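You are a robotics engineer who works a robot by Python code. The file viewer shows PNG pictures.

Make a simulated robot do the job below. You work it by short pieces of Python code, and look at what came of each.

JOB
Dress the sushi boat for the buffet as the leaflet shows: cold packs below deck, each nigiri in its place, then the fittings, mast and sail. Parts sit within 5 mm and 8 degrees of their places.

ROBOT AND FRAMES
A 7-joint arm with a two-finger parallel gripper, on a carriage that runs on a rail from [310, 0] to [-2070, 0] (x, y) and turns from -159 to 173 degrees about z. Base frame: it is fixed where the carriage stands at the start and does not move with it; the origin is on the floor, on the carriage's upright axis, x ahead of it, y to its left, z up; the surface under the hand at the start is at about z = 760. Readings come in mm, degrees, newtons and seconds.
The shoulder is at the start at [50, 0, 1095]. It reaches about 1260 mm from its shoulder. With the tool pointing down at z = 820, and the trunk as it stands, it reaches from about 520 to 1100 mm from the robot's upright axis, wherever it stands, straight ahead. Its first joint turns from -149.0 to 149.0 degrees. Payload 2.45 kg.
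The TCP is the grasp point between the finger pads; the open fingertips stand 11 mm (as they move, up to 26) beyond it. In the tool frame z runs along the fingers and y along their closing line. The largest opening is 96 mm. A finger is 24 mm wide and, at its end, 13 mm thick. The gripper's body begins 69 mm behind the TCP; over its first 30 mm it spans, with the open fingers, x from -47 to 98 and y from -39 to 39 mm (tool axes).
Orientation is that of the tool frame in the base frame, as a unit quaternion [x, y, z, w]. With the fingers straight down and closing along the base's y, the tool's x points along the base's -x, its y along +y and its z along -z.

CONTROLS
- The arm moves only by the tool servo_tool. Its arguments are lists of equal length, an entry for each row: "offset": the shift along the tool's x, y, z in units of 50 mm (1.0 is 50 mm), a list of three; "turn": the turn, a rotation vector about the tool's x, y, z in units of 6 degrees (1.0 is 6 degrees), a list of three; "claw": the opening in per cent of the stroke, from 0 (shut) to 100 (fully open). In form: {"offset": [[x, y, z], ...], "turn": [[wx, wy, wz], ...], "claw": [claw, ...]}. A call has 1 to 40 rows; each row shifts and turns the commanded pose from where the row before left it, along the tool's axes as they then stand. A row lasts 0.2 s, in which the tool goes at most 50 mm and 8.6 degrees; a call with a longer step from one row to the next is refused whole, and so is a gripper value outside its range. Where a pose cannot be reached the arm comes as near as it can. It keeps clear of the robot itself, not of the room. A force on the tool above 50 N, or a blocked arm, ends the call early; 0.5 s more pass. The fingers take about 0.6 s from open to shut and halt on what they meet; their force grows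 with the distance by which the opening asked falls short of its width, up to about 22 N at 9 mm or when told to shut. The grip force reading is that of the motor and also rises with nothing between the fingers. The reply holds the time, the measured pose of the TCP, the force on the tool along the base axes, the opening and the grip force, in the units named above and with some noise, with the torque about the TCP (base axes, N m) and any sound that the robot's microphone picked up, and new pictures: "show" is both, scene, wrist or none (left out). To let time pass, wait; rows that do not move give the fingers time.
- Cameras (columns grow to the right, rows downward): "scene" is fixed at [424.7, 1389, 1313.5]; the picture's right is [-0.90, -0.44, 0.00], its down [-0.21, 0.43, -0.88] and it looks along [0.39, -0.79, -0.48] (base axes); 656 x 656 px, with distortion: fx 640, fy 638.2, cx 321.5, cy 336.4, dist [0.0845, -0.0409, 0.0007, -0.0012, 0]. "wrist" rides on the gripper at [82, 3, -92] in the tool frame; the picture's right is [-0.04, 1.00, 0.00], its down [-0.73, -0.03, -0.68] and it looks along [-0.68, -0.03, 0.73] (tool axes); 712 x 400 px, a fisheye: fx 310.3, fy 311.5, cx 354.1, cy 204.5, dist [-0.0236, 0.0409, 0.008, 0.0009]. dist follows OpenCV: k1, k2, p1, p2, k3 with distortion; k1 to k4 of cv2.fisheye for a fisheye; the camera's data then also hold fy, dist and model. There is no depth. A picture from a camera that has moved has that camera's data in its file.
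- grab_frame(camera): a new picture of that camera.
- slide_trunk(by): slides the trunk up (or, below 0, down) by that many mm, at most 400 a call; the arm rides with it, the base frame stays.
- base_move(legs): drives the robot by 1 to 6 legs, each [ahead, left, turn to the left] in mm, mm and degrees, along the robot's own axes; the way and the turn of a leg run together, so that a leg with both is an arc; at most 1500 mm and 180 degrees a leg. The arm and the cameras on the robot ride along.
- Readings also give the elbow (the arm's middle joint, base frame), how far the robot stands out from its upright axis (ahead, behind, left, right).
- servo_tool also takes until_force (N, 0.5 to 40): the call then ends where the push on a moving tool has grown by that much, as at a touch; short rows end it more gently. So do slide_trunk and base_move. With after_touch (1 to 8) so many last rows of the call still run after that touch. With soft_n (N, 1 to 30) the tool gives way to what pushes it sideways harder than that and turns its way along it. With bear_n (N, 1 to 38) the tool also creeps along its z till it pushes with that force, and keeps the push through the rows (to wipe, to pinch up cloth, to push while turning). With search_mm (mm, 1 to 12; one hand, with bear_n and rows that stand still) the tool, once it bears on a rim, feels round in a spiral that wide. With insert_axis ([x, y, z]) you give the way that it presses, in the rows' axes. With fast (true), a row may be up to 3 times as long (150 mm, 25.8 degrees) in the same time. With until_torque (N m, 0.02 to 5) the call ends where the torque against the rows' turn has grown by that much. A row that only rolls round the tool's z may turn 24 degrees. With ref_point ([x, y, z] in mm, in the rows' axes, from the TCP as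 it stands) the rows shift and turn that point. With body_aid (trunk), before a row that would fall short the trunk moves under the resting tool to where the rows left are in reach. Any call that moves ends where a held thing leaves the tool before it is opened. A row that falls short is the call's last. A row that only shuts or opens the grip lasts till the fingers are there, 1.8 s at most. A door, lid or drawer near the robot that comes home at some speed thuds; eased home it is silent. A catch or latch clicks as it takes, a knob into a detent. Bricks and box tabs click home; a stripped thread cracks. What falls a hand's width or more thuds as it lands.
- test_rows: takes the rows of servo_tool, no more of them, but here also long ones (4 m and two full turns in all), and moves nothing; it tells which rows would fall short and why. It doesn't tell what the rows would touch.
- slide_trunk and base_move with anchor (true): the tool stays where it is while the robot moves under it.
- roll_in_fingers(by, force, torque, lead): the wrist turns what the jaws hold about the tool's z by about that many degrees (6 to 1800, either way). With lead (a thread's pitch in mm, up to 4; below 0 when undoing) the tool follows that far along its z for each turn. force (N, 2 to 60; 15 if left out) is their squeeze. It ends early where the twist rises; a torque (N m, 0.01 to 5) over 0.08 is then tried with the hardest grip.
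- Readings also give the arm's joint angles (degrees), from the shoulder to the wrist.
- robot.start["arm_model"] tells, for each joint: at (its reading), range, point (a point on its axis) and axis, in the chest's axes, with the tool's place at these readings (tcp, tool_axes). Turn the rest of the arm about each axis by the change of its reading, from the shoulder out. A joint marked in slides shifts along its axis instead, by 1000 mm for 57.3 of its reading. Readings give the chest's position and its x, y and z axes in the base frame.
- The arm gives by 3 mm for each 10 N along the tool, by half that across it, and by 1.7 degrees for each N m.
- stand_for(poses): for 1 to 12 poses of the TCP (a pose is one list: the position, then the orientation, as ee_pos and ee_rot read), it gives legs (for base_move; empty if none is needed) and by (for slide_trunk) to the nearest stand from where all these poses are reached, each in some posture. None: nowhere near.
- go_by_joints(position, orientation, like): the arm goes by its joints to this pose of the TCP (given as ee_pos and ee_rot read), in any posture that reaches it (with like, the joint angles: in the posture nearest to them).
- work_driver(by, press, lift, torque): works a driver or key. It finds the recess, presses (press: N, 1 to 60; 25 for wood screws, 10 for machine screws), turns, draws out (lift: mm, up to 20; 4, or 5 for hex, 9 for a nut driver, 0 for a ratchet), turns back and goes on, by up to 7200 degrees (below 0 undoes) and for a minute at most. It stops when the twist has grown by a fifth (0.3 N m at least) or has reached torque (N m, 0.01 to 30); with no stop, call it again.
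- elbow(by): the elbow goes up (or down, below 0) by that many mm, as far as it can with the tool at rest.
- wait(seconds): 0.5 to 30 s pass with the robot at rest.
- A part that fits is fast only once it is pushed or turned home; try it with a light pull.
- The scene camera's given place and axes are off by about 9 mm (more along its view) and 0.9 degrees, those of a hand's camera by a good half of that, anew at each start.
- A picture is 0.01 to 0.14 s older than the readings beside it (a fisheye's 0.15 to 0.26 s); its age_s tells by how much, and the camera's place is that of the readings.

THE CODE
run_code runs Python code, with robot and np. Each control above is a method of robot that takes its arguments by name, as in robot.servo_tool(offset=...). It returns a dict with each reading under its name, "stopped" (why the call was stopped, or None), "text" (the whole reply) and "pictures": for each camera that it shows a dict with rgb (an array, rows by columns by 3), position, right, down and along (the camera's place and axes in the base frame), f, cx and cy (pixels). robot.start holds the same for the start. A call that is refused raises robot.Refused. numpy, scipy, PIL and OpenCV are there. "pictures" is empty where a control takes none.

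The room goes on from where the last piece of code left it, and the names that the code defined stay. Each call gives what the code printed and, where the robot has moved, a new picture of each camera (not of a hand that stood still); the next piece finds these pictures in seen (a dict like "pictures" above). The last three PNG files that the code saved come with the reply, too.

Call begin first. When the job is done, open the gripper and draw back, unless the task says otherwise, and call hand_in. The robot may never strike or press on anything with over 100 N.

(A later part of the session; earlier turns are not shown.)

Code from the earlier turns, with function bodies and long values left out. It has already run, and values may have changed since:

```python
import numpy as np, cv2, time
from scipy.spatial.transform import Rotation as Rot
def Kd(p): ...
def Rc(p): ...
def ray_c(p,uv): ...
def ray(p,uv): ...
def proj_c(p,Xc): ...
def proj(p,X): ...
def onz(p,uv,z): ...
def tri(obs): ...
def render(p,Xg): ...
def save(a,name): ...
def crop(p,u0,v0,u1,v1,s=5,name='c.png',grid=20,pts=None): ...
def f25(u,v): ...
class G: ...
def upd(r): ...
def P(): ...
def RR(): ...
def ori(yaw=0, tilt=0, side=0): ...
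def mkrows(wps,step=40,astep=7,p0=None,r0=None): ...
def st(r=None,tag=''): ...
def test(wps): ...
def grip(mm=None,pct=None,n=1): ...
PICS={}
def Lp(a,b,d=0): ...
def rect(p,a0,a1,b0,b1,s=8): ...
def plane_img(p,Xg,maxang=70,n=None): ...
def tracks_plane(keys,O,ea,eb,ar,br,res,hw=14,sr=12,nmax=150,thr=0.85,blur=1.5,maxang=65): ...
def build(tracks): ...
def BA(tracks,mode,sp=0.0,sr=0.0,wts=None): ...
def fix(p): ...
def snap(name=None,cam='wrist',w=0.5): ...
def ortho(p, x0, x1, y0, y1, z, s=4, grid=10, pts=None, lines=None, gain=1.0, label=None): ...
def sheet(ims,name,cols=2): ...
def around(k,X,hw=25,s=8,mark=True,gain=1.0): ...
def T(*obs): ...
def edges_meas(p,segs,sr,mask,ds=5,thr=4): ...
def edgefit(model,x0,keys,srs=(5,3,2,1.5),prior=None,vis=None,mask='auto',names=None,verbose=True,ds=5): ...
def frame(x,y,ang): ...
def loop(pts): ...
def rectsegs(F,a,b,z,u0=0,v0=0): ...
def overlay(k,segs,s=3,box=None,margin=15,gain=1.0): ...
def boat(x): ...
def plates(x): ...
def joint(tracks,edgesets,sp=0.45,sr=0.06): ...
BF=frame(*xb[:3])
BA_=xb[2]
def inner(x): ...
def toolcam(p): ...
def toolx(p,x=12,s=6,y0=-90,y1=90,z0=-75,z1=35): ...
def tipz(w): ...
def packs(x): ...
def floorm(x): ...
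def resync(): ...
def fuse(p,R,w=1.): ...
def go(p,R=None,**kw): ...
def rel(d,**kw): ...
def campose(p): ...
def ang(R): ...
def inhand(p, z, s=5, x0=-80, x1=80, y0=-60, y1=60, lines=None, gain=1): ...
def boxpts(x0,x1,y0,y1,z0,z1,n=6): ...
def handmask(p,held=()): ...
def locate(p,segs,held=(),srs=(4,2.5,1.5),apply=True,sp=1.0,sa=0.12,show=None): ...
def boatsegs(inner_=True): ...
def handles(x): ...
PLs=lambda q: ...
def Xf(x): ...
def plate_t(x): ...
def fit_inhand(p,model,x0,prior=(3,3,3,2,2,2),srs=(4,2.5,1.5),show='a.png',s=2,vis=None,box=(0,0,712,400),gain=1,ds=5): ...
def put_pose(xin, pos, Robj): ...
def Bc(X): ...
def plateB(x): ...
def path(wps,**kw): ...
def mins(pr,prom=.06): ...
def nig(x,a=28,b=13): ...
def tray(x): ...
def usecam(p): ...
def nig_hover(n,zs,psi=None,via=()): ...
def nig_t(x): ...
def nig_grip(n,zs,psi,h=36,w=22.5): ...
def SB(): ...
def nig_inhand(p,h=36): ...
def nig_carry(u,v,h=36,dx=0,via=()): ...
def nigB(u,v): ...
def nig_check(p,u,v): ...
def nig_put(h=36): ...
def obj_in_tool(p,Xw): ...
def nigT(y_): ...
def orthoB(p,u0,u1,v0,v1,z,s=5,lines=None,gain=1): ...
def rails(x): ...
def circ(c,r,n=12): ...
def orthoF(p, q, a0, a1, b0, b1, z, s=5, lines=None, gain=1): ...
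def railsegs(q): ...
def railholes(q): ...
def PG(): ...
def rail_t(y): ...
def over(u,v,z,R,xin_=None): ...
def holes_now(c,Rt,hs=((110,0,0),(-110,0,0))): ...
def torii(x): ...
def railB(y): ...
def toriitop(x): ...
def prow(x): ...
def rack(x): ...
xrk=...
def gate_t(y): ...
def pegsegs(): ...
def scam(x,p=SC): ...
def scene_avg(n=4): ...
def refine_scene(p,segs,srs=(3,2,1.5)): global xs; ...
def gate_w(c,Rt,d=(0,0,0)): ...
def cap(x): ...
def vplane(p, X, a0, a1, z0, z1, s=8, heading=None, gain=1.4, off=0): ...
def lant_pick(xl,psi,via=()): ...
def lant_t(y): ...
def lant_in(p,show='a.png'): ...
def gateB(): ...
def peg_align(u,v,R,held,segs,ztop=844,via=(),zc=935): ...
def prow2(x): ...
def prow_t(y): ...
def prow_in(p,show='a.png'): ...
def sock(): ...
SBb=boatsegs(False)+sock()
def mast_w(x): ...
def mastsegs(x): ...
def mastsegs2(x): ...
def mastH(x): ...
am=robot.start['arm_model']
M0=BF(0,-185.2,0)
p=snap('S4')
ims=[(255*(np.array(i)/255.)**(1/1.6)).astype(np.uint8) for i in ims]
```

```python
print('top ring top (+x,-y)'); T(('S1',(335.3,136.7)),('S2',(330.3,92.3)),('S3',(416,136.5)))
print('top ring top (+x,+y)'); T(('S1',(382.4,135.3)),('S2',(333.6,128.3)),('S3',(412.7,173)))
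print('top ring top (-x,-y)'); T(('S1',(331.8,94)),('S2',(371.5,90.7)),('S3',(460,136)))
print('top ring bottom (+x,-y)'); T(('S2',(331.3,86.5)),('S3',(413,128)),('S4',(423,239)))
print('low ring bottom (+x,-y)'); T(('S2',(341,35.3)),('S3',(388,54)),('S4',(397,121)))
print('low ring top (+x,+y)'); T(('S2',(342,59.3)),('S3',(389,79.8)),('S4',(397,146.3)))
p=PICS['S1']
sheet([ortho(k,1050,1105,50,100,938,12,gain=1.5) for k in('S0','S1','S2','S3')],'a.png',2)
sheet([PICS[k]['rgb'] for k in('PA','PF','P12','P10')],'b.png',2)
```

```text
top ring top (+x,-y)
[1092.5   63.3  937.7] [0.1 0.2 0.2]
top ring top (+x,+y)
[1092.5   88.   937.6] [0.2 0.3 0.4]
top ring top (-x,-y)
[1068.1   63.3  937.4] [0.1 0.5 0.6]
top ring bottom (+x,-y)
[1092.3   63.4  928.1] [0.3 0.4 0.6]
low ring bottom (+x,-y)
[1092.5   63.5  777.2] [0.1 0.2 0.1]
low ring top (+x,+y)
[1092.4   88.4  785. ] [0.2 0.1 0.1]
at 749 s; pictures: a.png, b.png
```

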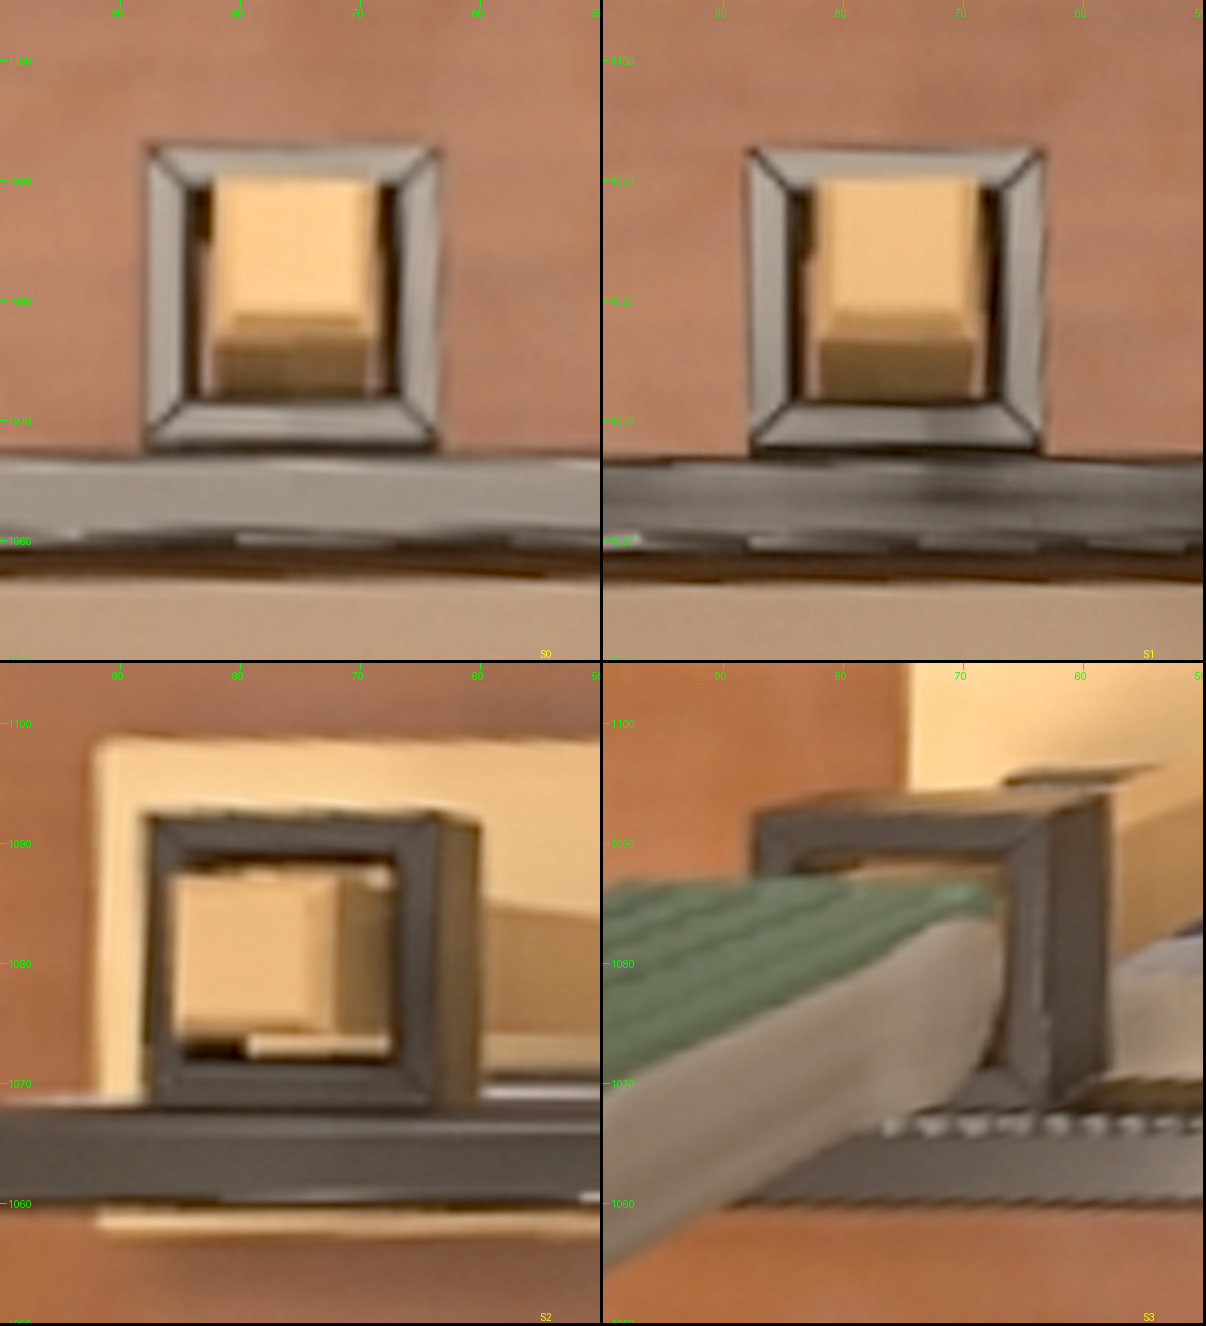

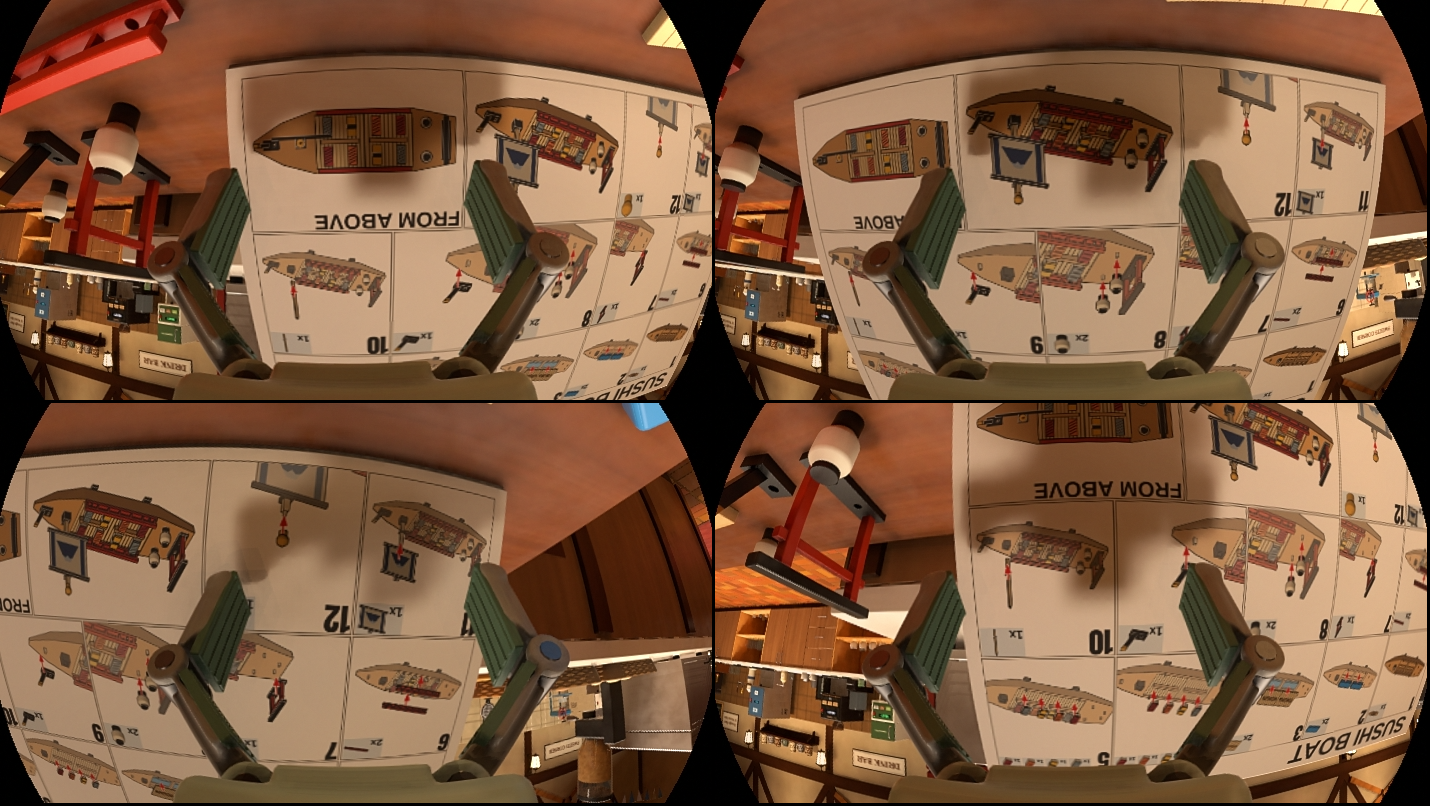

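```python
rel([0,0,30],step=15)
r=upd(robot.slide_trunk(by=108)); print(r['trunk travel left (down, up)']); resync(); st()
r=upd(robot.base_move(legs=[[-95,0,0]])); resync(); st(); print(r['robot x, y, heading'],r['trunk travel left (down, up)'])
test([([1076,75.6,1030],ori(90)),([1076,75.6,940],None),([1076,75.6,1140],None),([950,150,1300],None),([M0[0],M0[1],1310],ori(90+BA_)),([M0[0],M0[1],1075],None)])
```

```text
pos [1129.2, 0.3, 989.5] yaw/side/tilt [89.8 -0.2 -0.2] F [0.2, -0.8, 0.8] M [-0.03, 0.02, 0.0] w 59.7 gf 0.1 stop: None 
[-708.0, 2.0]
 pos [1129.6, 0.4, 1096.3] yaw/side/tilt [89.8 -0.  -0.2] F [-0.3, 0.0, -0.1] M [-0.02, 0.02, 0.03] w 59.7 gf 0.0 stop: None 
 pos [1036.0, 0.4, 1097.7] yaw/side/tilt [89.8 -0.2 -0.2] F [-0.3, -0.6, 0.4] M [0.0, -0.02, -0.01] w 59.7 gf 0.0 stop: None 
[40.8, 1.7, -0.1] [-711.0, -1.0]
every row is in reach
at 754 s; pictures: scene, wrist
```

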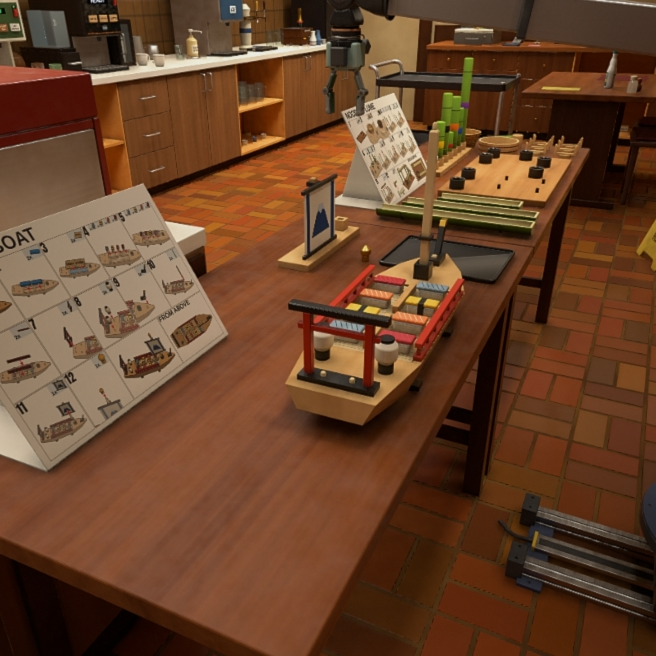

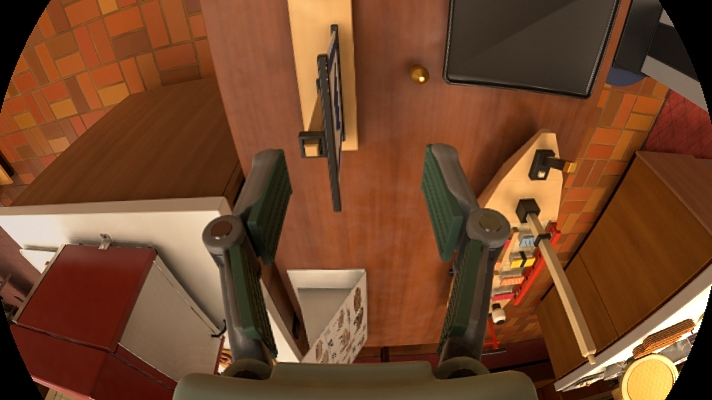

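```python
def sailO(F,post=False):
    a=12.25; S=[]
    # top ring
    S+=[(F(a,-a,-151.3),F(a,a-1,-151.3)),(F(-a,-a,-160.5),F(-a,a-1,-160.5)),(F(a,-a,-160.5),F(-a,-a,-160.5)),(F(9,-8,-160.5),F(9,8,-160.5))]
    # low ring
    S+=[(F(a,-a,0),F(a,a-3,0)),(F(a,-a,-8.3),F(-a,-a,-8.3))]
    # top yard
    S+=[(F(-86,20.7,-159.5),F(-16,20.7,-159.5)),(F(16,20.7,-159.5),F(60,20.7,-159.5)),(F(-86,12.3,-152),F(-30,12.3,-152))]
    return S
def sailW(x):
    R=ori(90+x[2]); return sailO(lambda a,b,c: R.apply([a,b,c])+[x[0],x[1],777.1])
for k in('S2','S3','S4'): handmask(PICS[k])
xsl=edgefit(sailW,[1080.3,75.6,0],['S2'],srs=(2.5,1.5),prior=(2,2,2))
overlay('S2',sailW(xsl),5,(300,0,420,220),gain=1.5).save('a.png')
go([1076,75.6,1010],ori(90+xsl[2]),step=25)
p=snap('S5'); locate(p,rack(xrk)+sailW(xsl),show='b.png')
```

```text
fit [1079.74, 75.97, -0.12] | res [(75, 0.28)]
 pos [1077.0, 76.6, 1010.5] yaw/side/tilt [89.8 -0.2 -0.2] F [0.2, 0.1, 0.7] M [-0.04, 0.01, 0.04] w 59.7 gf 0.2 stop: None 
locate n 114 res 0.2 corr [0.38, 1.05, -0.56, -0.07, 0.01, -0.04] true-cmd [-0.04, 0.81, -1.29] [-0.17, -0.01, 0.08]
at 756 s; pictures: scene, wrist, a.png, b.png
```

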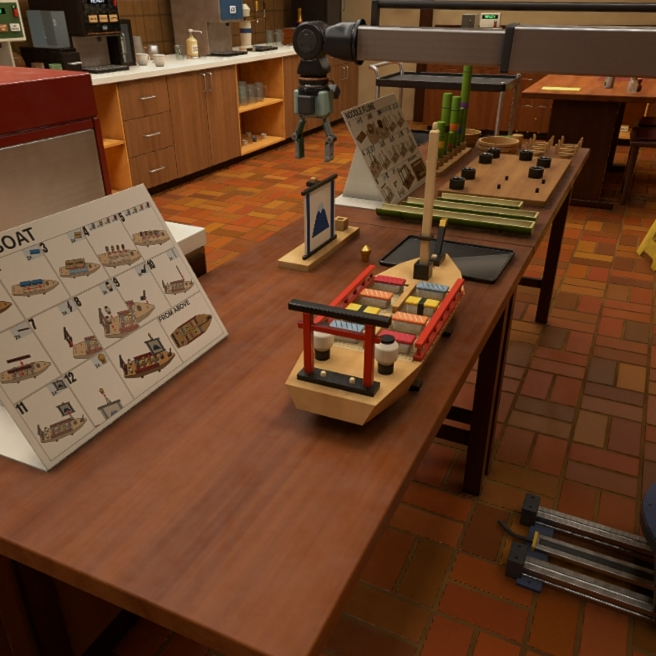

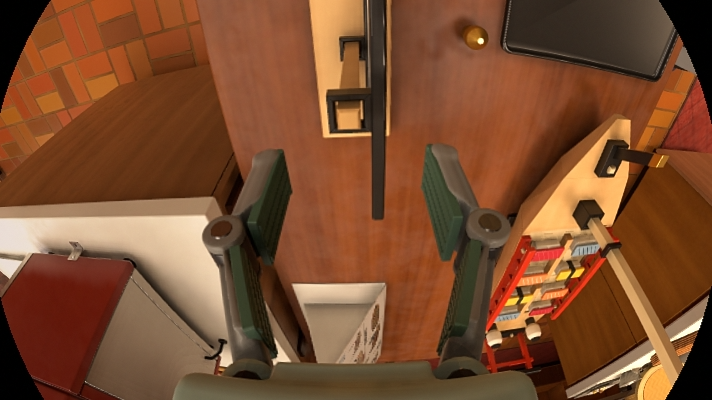

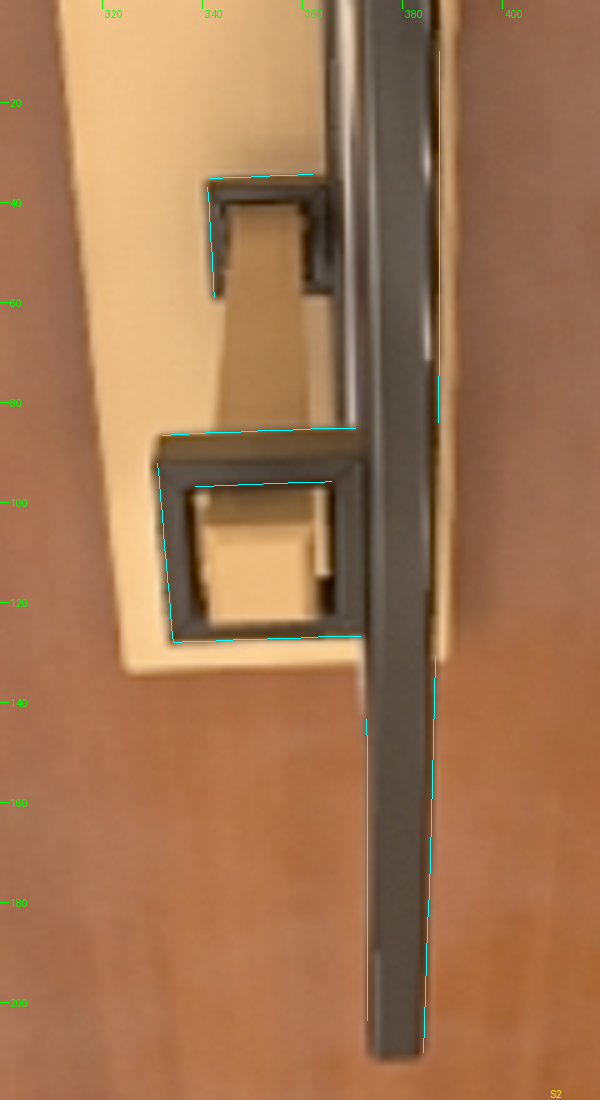

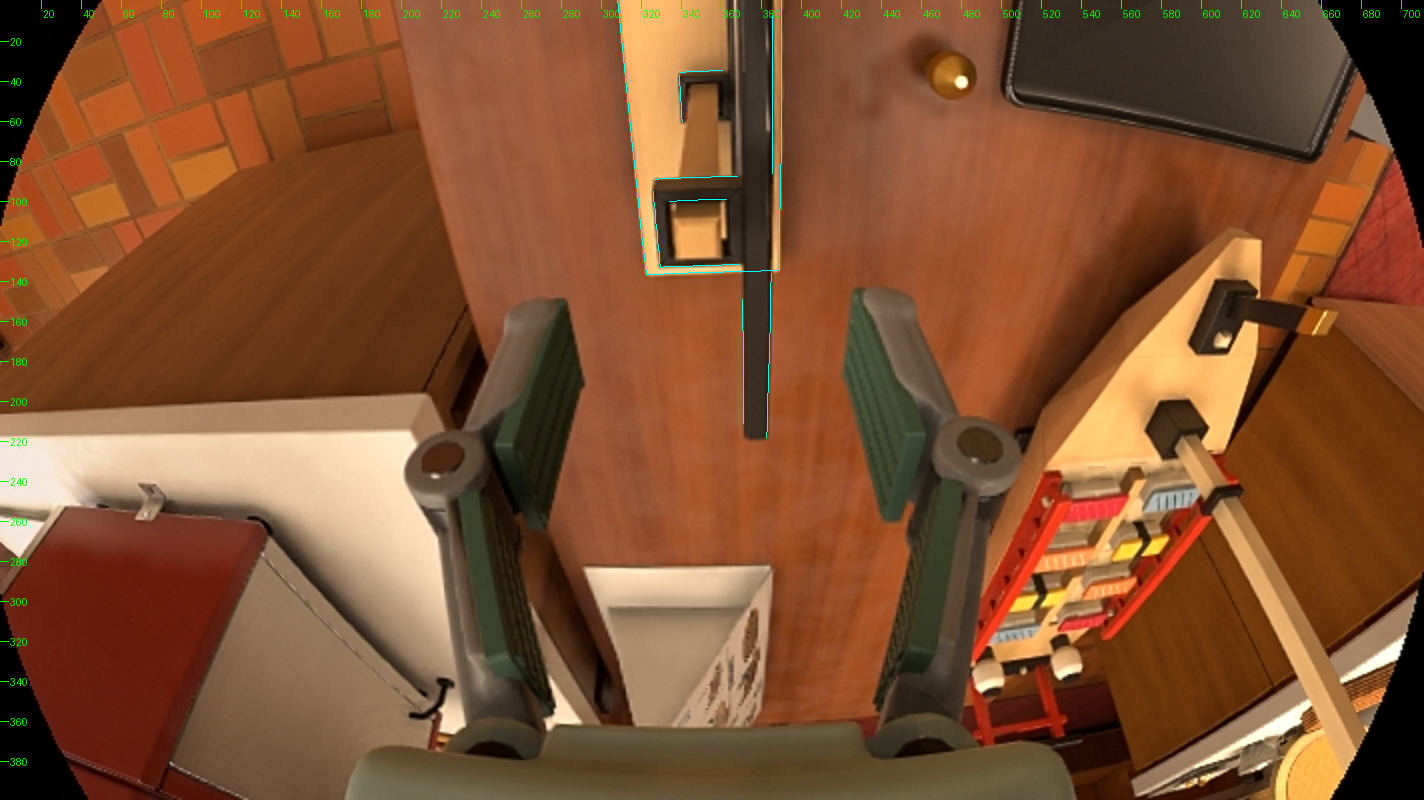

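```python
Rs=ori(90+xsl[2])
grip(48)
go([1075.9,75.8,975],Rs,step=15,until_force=4,quiet=True)
p=snap('S6'); locate(p,rack(xrk)+sailW(xsl))
go([1075.9,75.8,944],Rs,step=8,until_force=4)
p=snap('S7'); locate(p,rack(xrk)+sailW(xsl),show='b.png'); print(G.cp,ang(G.cr))
```

```text
grip pos [1076.8, 76.4, 1010.7] yaw/side/tilt [89.8 -0.2 -0.2] F [-0.4, 0.3, -0.4] M [0.0, 0.02, -0.02] w 48.0 gf 0.1 stop: None 
locate n 117 res 0.39 corr [-0.44, 0.43, -1.32, 0.01, 0.07, 0.01] true-cmd [-0.16, -0.44, 0.25] [0.12, 0.22, -0.02]
 pos [1075.2, 74.6, 945.2] yaw/side/tilt [89.9  0.2  0.2] F [0.3, -1.0, 0.2] M [0.0, 0.0, 0.0] w 48.0 gf 0.1 stop: None 
locate n 128 res 0.23 corr [-0.35, 1.92, -1.58, -0.05, -0.13, -0.08] true-cmd [0.53, -0.19, -0.64] [0.08, 0.01, -0.03]
[1076.4   75.5  943.5] [89.9  0.   0.1]
at 762 s; pictures: scene, wrist, b.png
```

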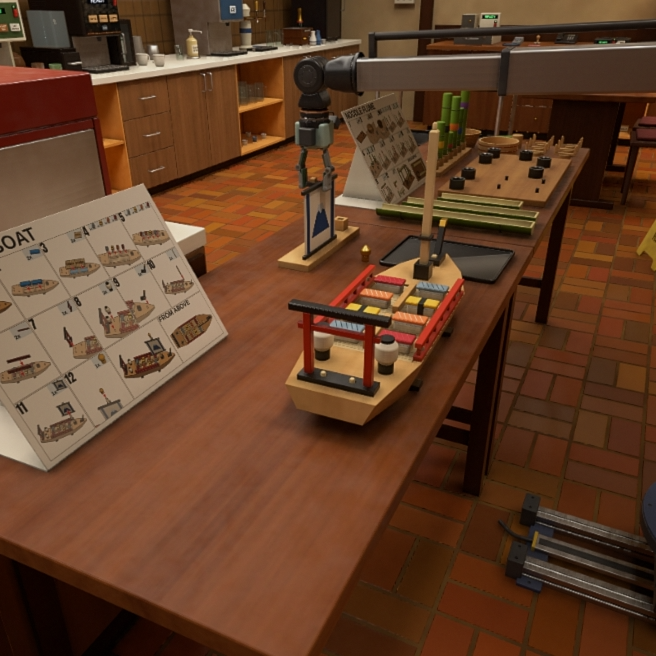

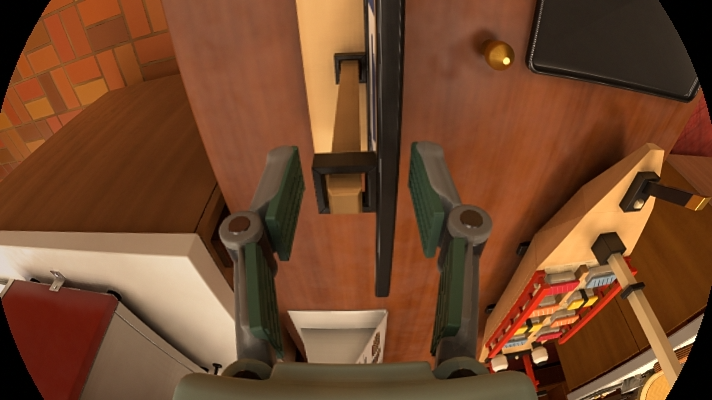

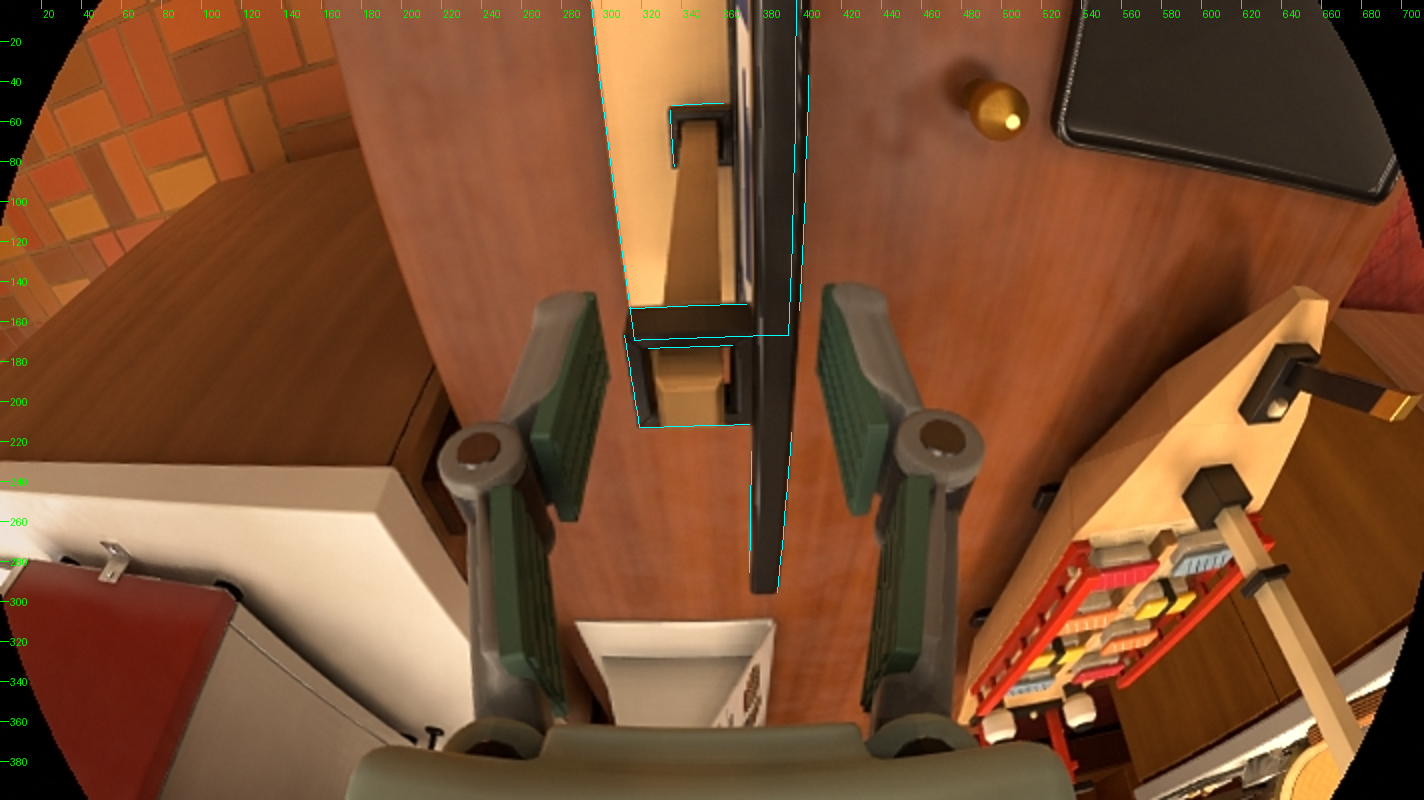

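```python
grip(36); grip(0)
p=snap('S8')
r=rel([0,0,25],step=4,until_force=4,free=False)
p=snap('S9')
sailH=lambda x: sailO(Xf(x))
heldS=[(-90,90,6,20,3,15),(-80,80,6,20,155,168),(-14,14,-18,12,4,17),(-14,14,-18,12,156,168)]
x=fit_inhand(p,sailH,[-0.4,-3.9,166.4,0,0,0],prior=(2,2,2,1,1,1),srs=(3,2,1.5),show='a.png',s=4,box=(280,0,440,310),gain=1.5); xin=x.copy(); xsailH=x.copy()
c,Rt=locate(p,rack(xrk),heldS); print(c+Rt.apply(xin[:3]))
sheet([crop(PICS[k],300,30,400,230,5,None) for k in('S7','S8','S9')],'b.png',3)
```

```text
grip pos [1075.2, 74.6, 945.2] yaw/side/tilt [89.9  0.2  0.2] F [-0.2, 1.4, 0.5] M [0.01, 0.02, 0.01] w 35.8 gf 0.2 stop: None 
grip pos [1075.2, 74.6, 945.3] yaw/side/tilt [89.9  0.2  0.2] F [0.2, -0.8, 0.4] M [-0.01, -0.05, -0.02] w 33.7 gf 22.2 stop: None 
 pos [1075.0, 74.7, 969.0] yaw/side/tilt [89.9  0.2  0.2] F [-0.2, 1.0, -0.1] M [0.0, 0.03, -0.01] w 33.7 gf 22.4 stop: None 
fit [0.03, -4.42, 165.77, 0.15, -0.1, 0.01] | res [(83, 0.16)]
locate n 13 res 0.07 corr [0.43, 0.0, 0.07, 0.0, -0.02, -0.0] true-cmd [-0.2, -0.36, 1.2] [0.02, 0.11, 0.13]
[1080.2   75.4  803.9]
at 766 s; pictures: scene, wrist, a.png, b.png
```

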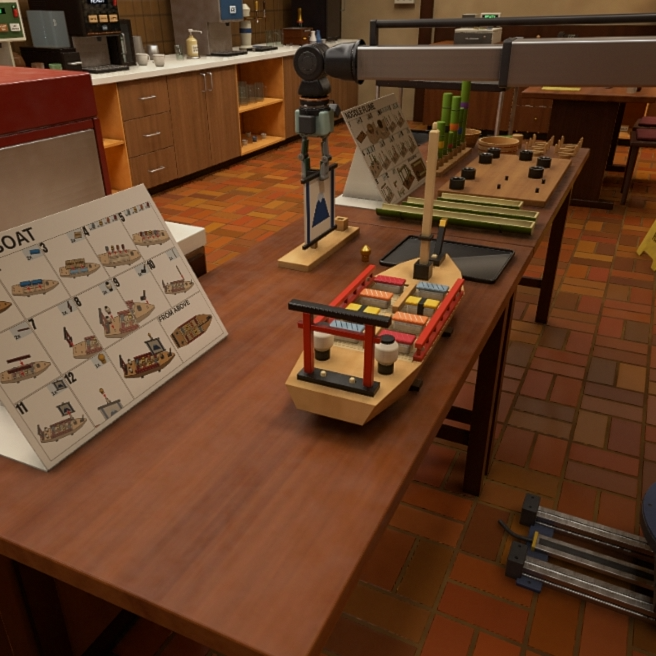

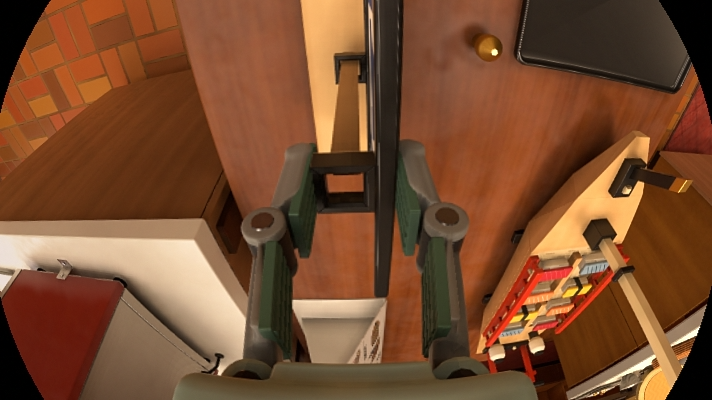

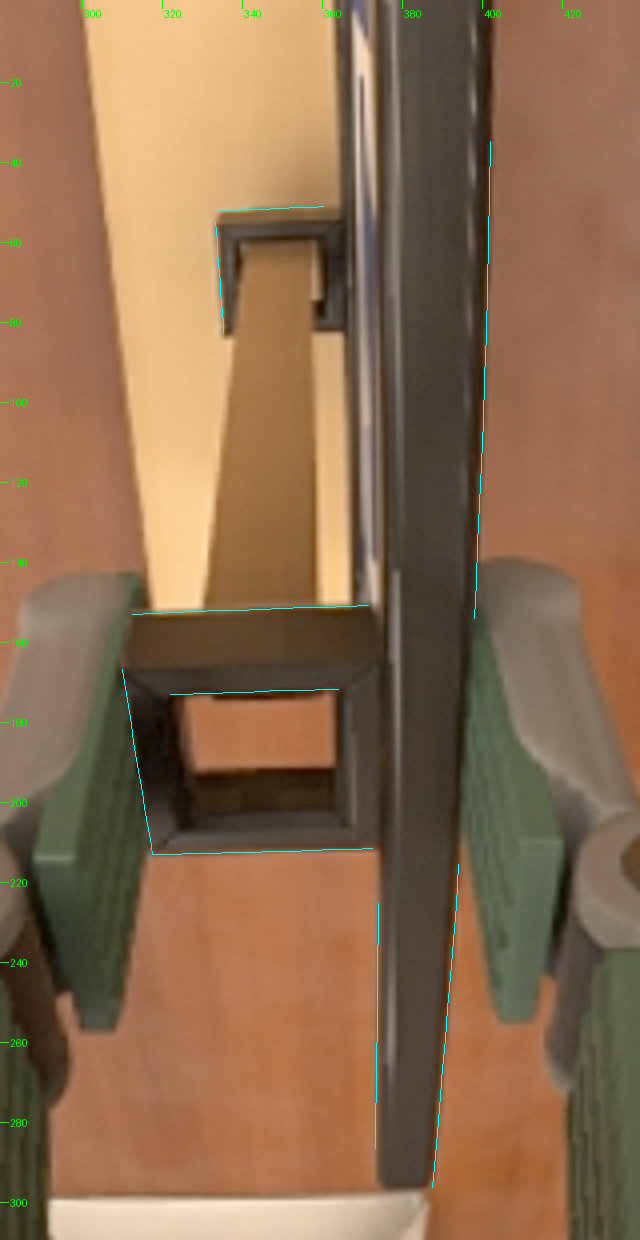

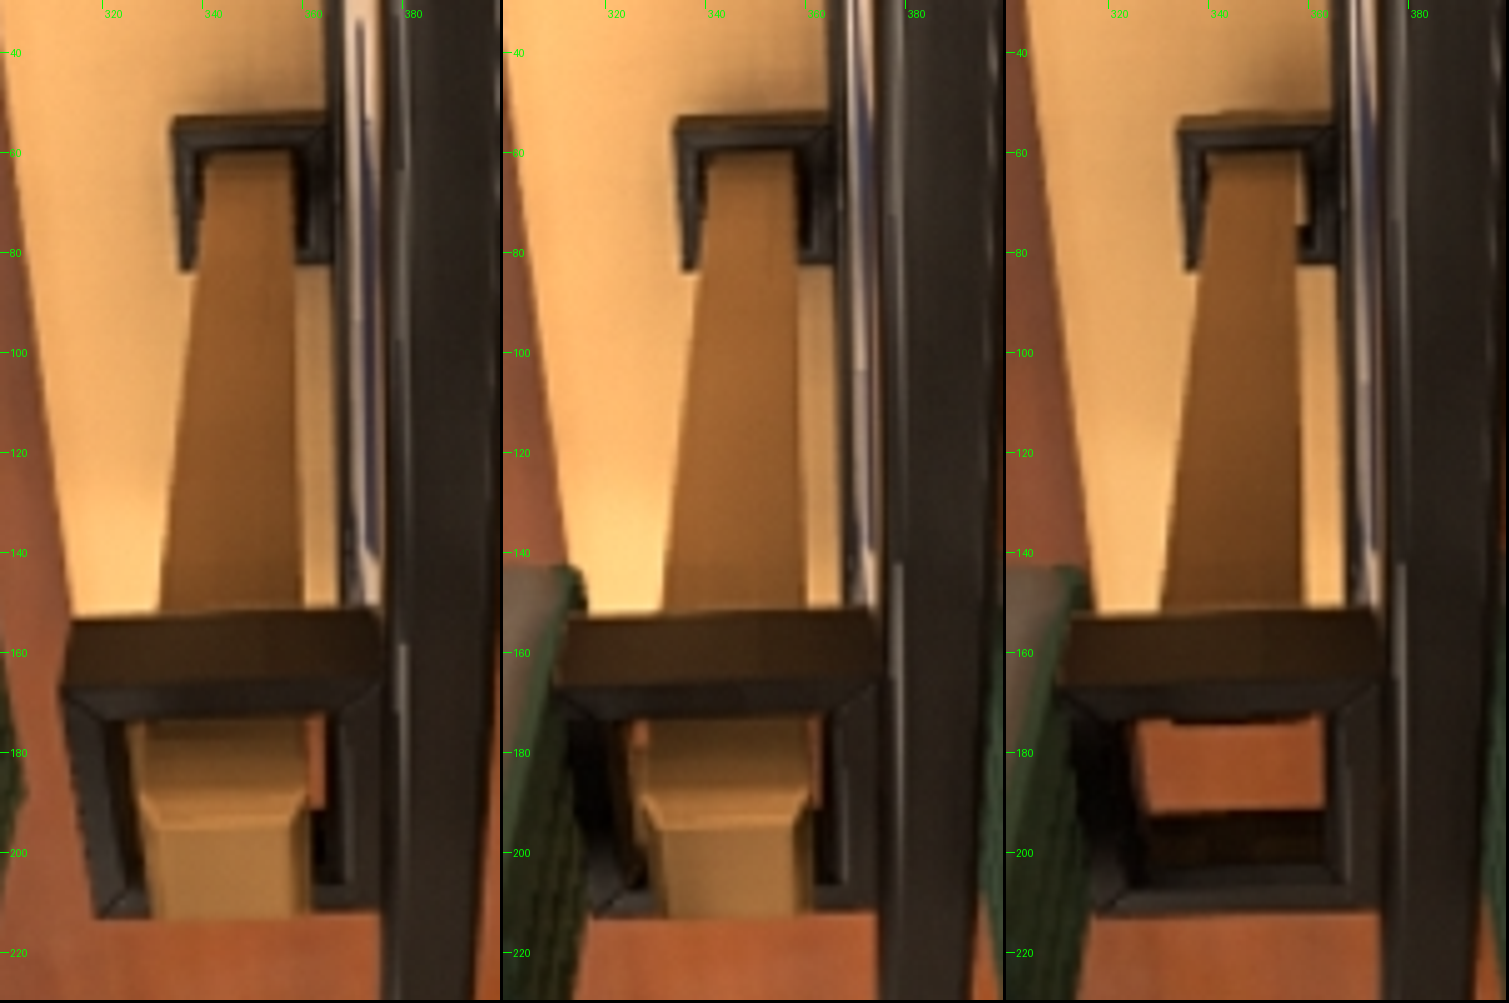

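```python
ks=[]
for i,dz in enumerate((40,45,45,30)):
    r=rel([0,0,dz],step=5,until_force=4,free=True)
    p=snap('S1%d'%i); ks.append('S1%d'%i)
    if r['stopped']: break
x=fit_inhand(p,sailH,xsailH,prior=(2,2,2,1,1,1),srs=(3,2,1.5),show=None)
sheet([crop(PICS[k],310,20,390,160,6,None) for k in ks],'b.png',4)
```

```text
pos [1076.1, 75.1, 1009.7] yaw/side/tilt [89.9  0.2  0.2] F [0.4, -0.2, -0.3] M [0.0, 0.0, -0.01] w 33.7 gf 22.0 stop: None 
 pos [1075.3, 74.3, 1055.0] yaw/side/tilt [89.9  0.2  0.2] F [-0.9, 0.4, -0.5] M [0.01, -0.01, -0.01] w 33.7 gf 21.6 stop: None 
 pos [1074.1, 73.8, 1100.4] yaw/side/tilt [89.9  0.2  0.2] F [-1.2, -0.9, -0.3] M [-0.01, -0.01, 0.01] w 33.7 gf 22.3 stop: None 
 pos [1075.0, 74.5, 1129.8] yaw/side/tilt [89.9  0.2  0.2] F [0.1, 0.6, -0.2] M [0.02, 0.02, 0.02] w 33.7 gf 21.6 stop: None 
fit [-0.28, -4.39, 165.7, 0.14, -0.23, 0.04] | res [(84, 0.2)]
at 776 s; pictures: scene, wrist, b.png
```

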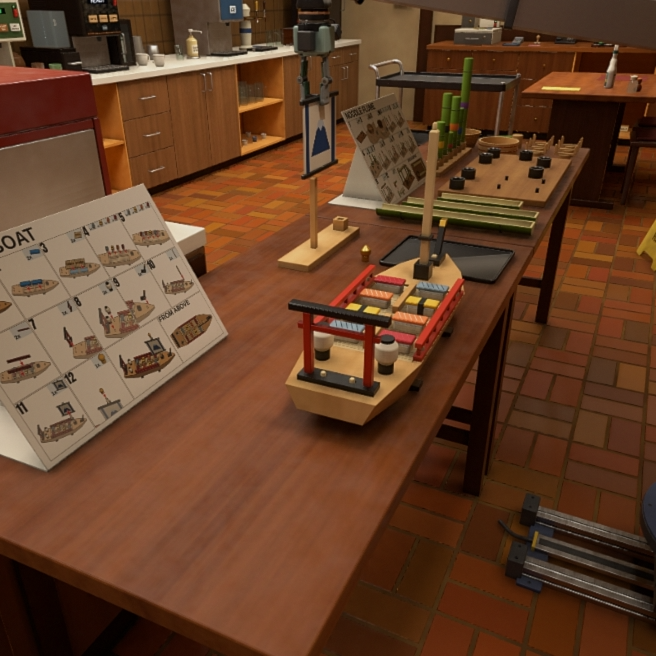

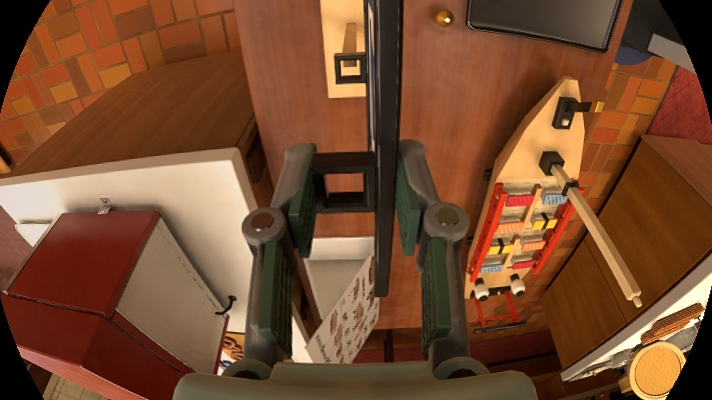

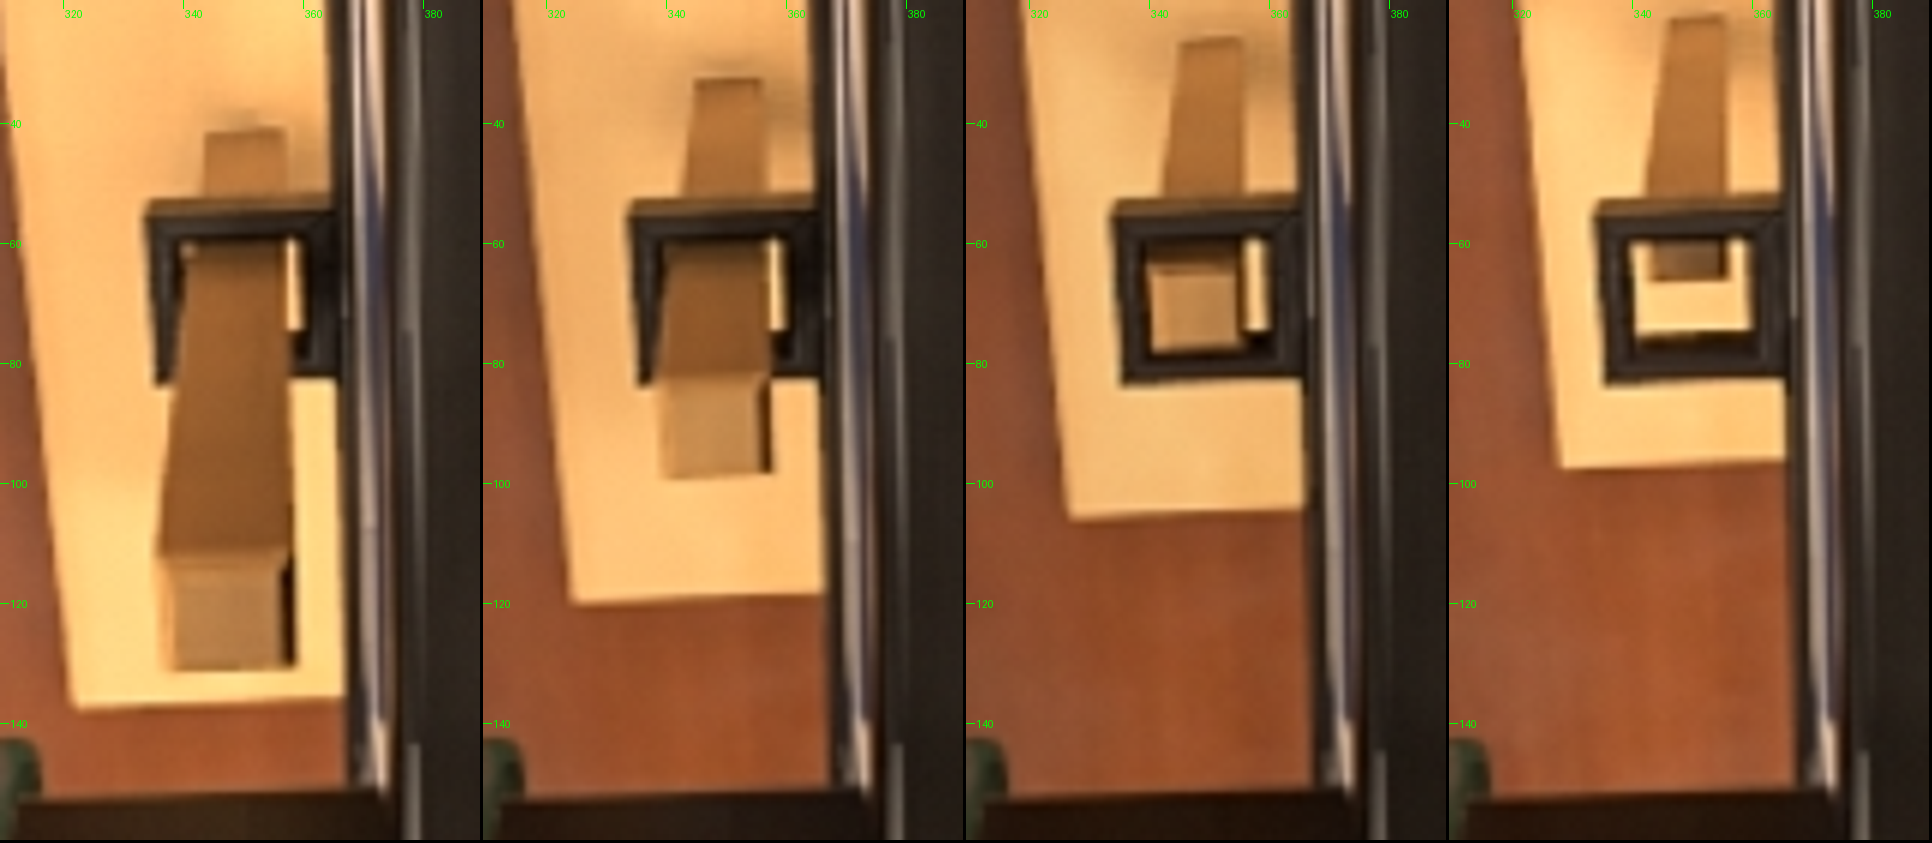

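```python
def sailH2(x):
    F=Xf(x); a=12.25; b=x[6]; S=sailO(F)
    S+=[(F(-a,-a,-8.3),F(-a,a-1,-8.3)),(F(b,-7,-8.3),F(b,7,-8.3)),(F(-x[7],-7,0),F(-x[7],7,0))]
    return S
p=PICS['S13']
x=fit_inhand(p,sailH2,np.r_[xsailH,8.8,8.8],prior=(2,2,2,1,1,1,1,1),srs=(3,2,1.5),show='a.png',s=10,box=(320,40,380,95),gain=1.5,ds=3); xsailH2=x.copy(); xin=x[:6].copy()
def mastW(x):
    # boat-frame u,v of foot and of shoulder; z of shoulder
    R=Rot.from_euler('z',BA_+x[5],degrees=True)
    def F(a,b,z):
        t=(z-830)/(x[4]-830); return BF(x[0]+(x[2]-x[0])*t,x[1]+(x[3]-x[1])*t,z)+R.apply([a,b,0])
    return F
def mastsegW(x):
    F=mastW(x); zs=x[4]; S=[]
    for b in(7,-7): S+=[(F(-7,b,925),F(-7,b,zs-2))]
    S+=[(F(-7,-6,zs),F(-7,6,zs))]
    S+=[(F(-12,-12,910.2),F(-12,12,910.2)),(F(-12,12,915.2),F(12,12,915.2)),(F(-12,-12,915.2),F(12,-12,915.2)),(F(-7,-7,915.2),F(-7,7,915.2))]
    return S
for k in('m12','m13','m14'): handmask(PICS[k])
xmw=edgefit(mastsegW,[-0.4,-185.8,-1.3,-185.8,1102.7,0],['m12','m13','m14'],srs=(3,2,1.5),prior=(2,2,3,3,3,.5))
F=mastW(xmw)
for z in(1116,1117,1118): print(z,[np.round(proj(PICS[k],F(0,0,z))[0],1) for k in('m13','m14')])
sheet([overlay(k,mastsegW(xmw)+circ(F(0,0,1117.2),3.2),5,(320,15,390,225)) for k in('m13','m14')],'b.png',2)
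print(Bc(T(('m13',(353,212)),('m14',(352.3,134.5)))))
```

```text
fit [-0.5, -4.39, 165.72, 0.14, -0.31, 0.04, 8.06, 8.01] | res [(146, 0.19)]
fit [-0.47, -186.32, -0.94, -185.85, 1102.48, 0.03] | res [(77, 0.18), (68, 0.18), (45, 0.34)]
1116 [array([353.5, 209.6]), array([353.1, 133.5])]
1117 [array([353.4, 211.6]), array([353.1, 134.5])]
1118 [array([353.4, 213.5]), array([353.1, 135.5])]
[ 750.6  262.5 1117.6] [0.1 0.1]
[  -1.3 -186.1 1117.6]
at 776 s; pictures: a.png, b.png
```

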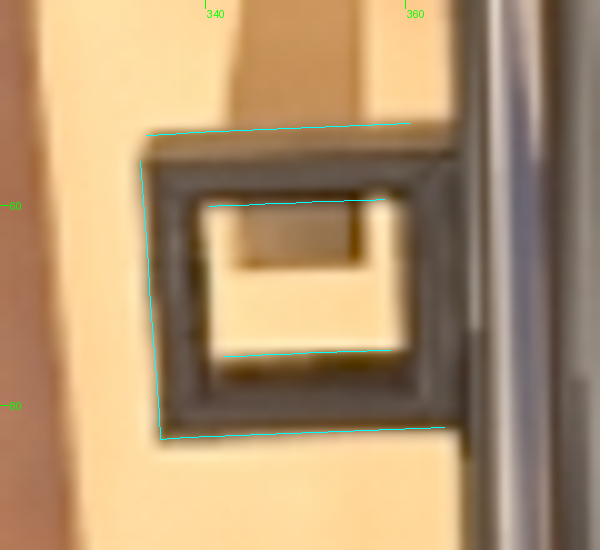

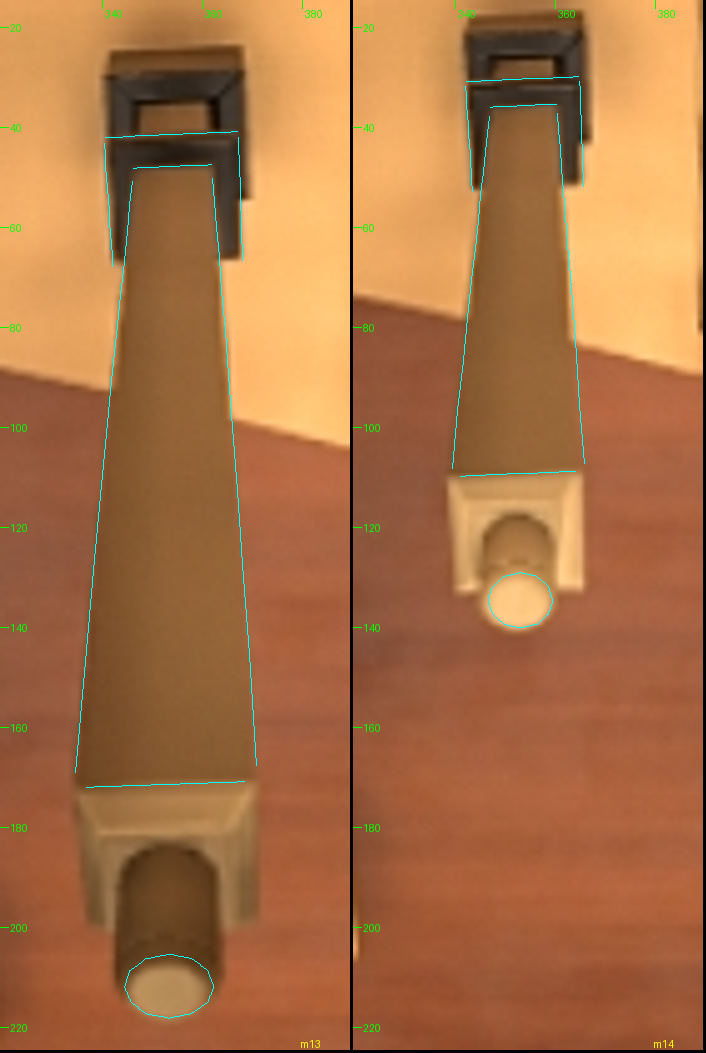

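```python
Rsb=ori(90+BA_)
q,Rq=over(-1.2,-186.0,1138,Rsb); print(q,ang(Rq))
wps=[([1060,85,1170],None),([980,140,1260],Rq),([900,200,q[2]],Rq),(q,Rq)]
r=test(wps)
def mastsegB(x,zlo=925,zhi=None):
    F=mastW(x); zs=x[4]; S=[]
    for a in(7,-7): S+=[(F(a,-7,zlo),F(a,-7,zhi or zs-2))]
    S+=[(F(-12,-12,910.2),F(12,-12,910.2)),(F(12,-12,915.2),F(12,12,915.2))]
    return S
if 'every row' in r['text']:
    path(wps,step=22)
    p=snap('S14'); c,Rt=locate(p,SBb,heldS,show='a.png',sp=1.5); print(holes_now(c,Rt,[(0,0,0),(0,0,-156)]))
    overlay(p,mastsegB(xmw)+circ(mastW(xmw)(0,0,1117.5),3.2),8,(310,0,400,110),gain=1.3).save('b.png')
```

```text
[ 746.8  262.9 1303.7] [91.8  0.1 -0.3]
every row is in reach
 pos [745.3, 263.5, 1301.5] yaw/side/tilt [91.8  0.2 -0.3] F [-0.4, 0.8, -0.6] M [-0.01, -0.04, 0.0] w 33.7 gf 22.5 stop: None 
locate n 44 res 0.27 corr [-0.09, -0.8, -0.19, -0.04, 0.0, -0.04] true-cmd [1.49, -1.07, 0.94] [-0.15, 0.01, -0.07]
[[  -1.2 -187.  1136.9]
 [  -1.1 -186.5 1292.9]]
at 782 s; pictures: scene, wrist, a.png, b.png
```

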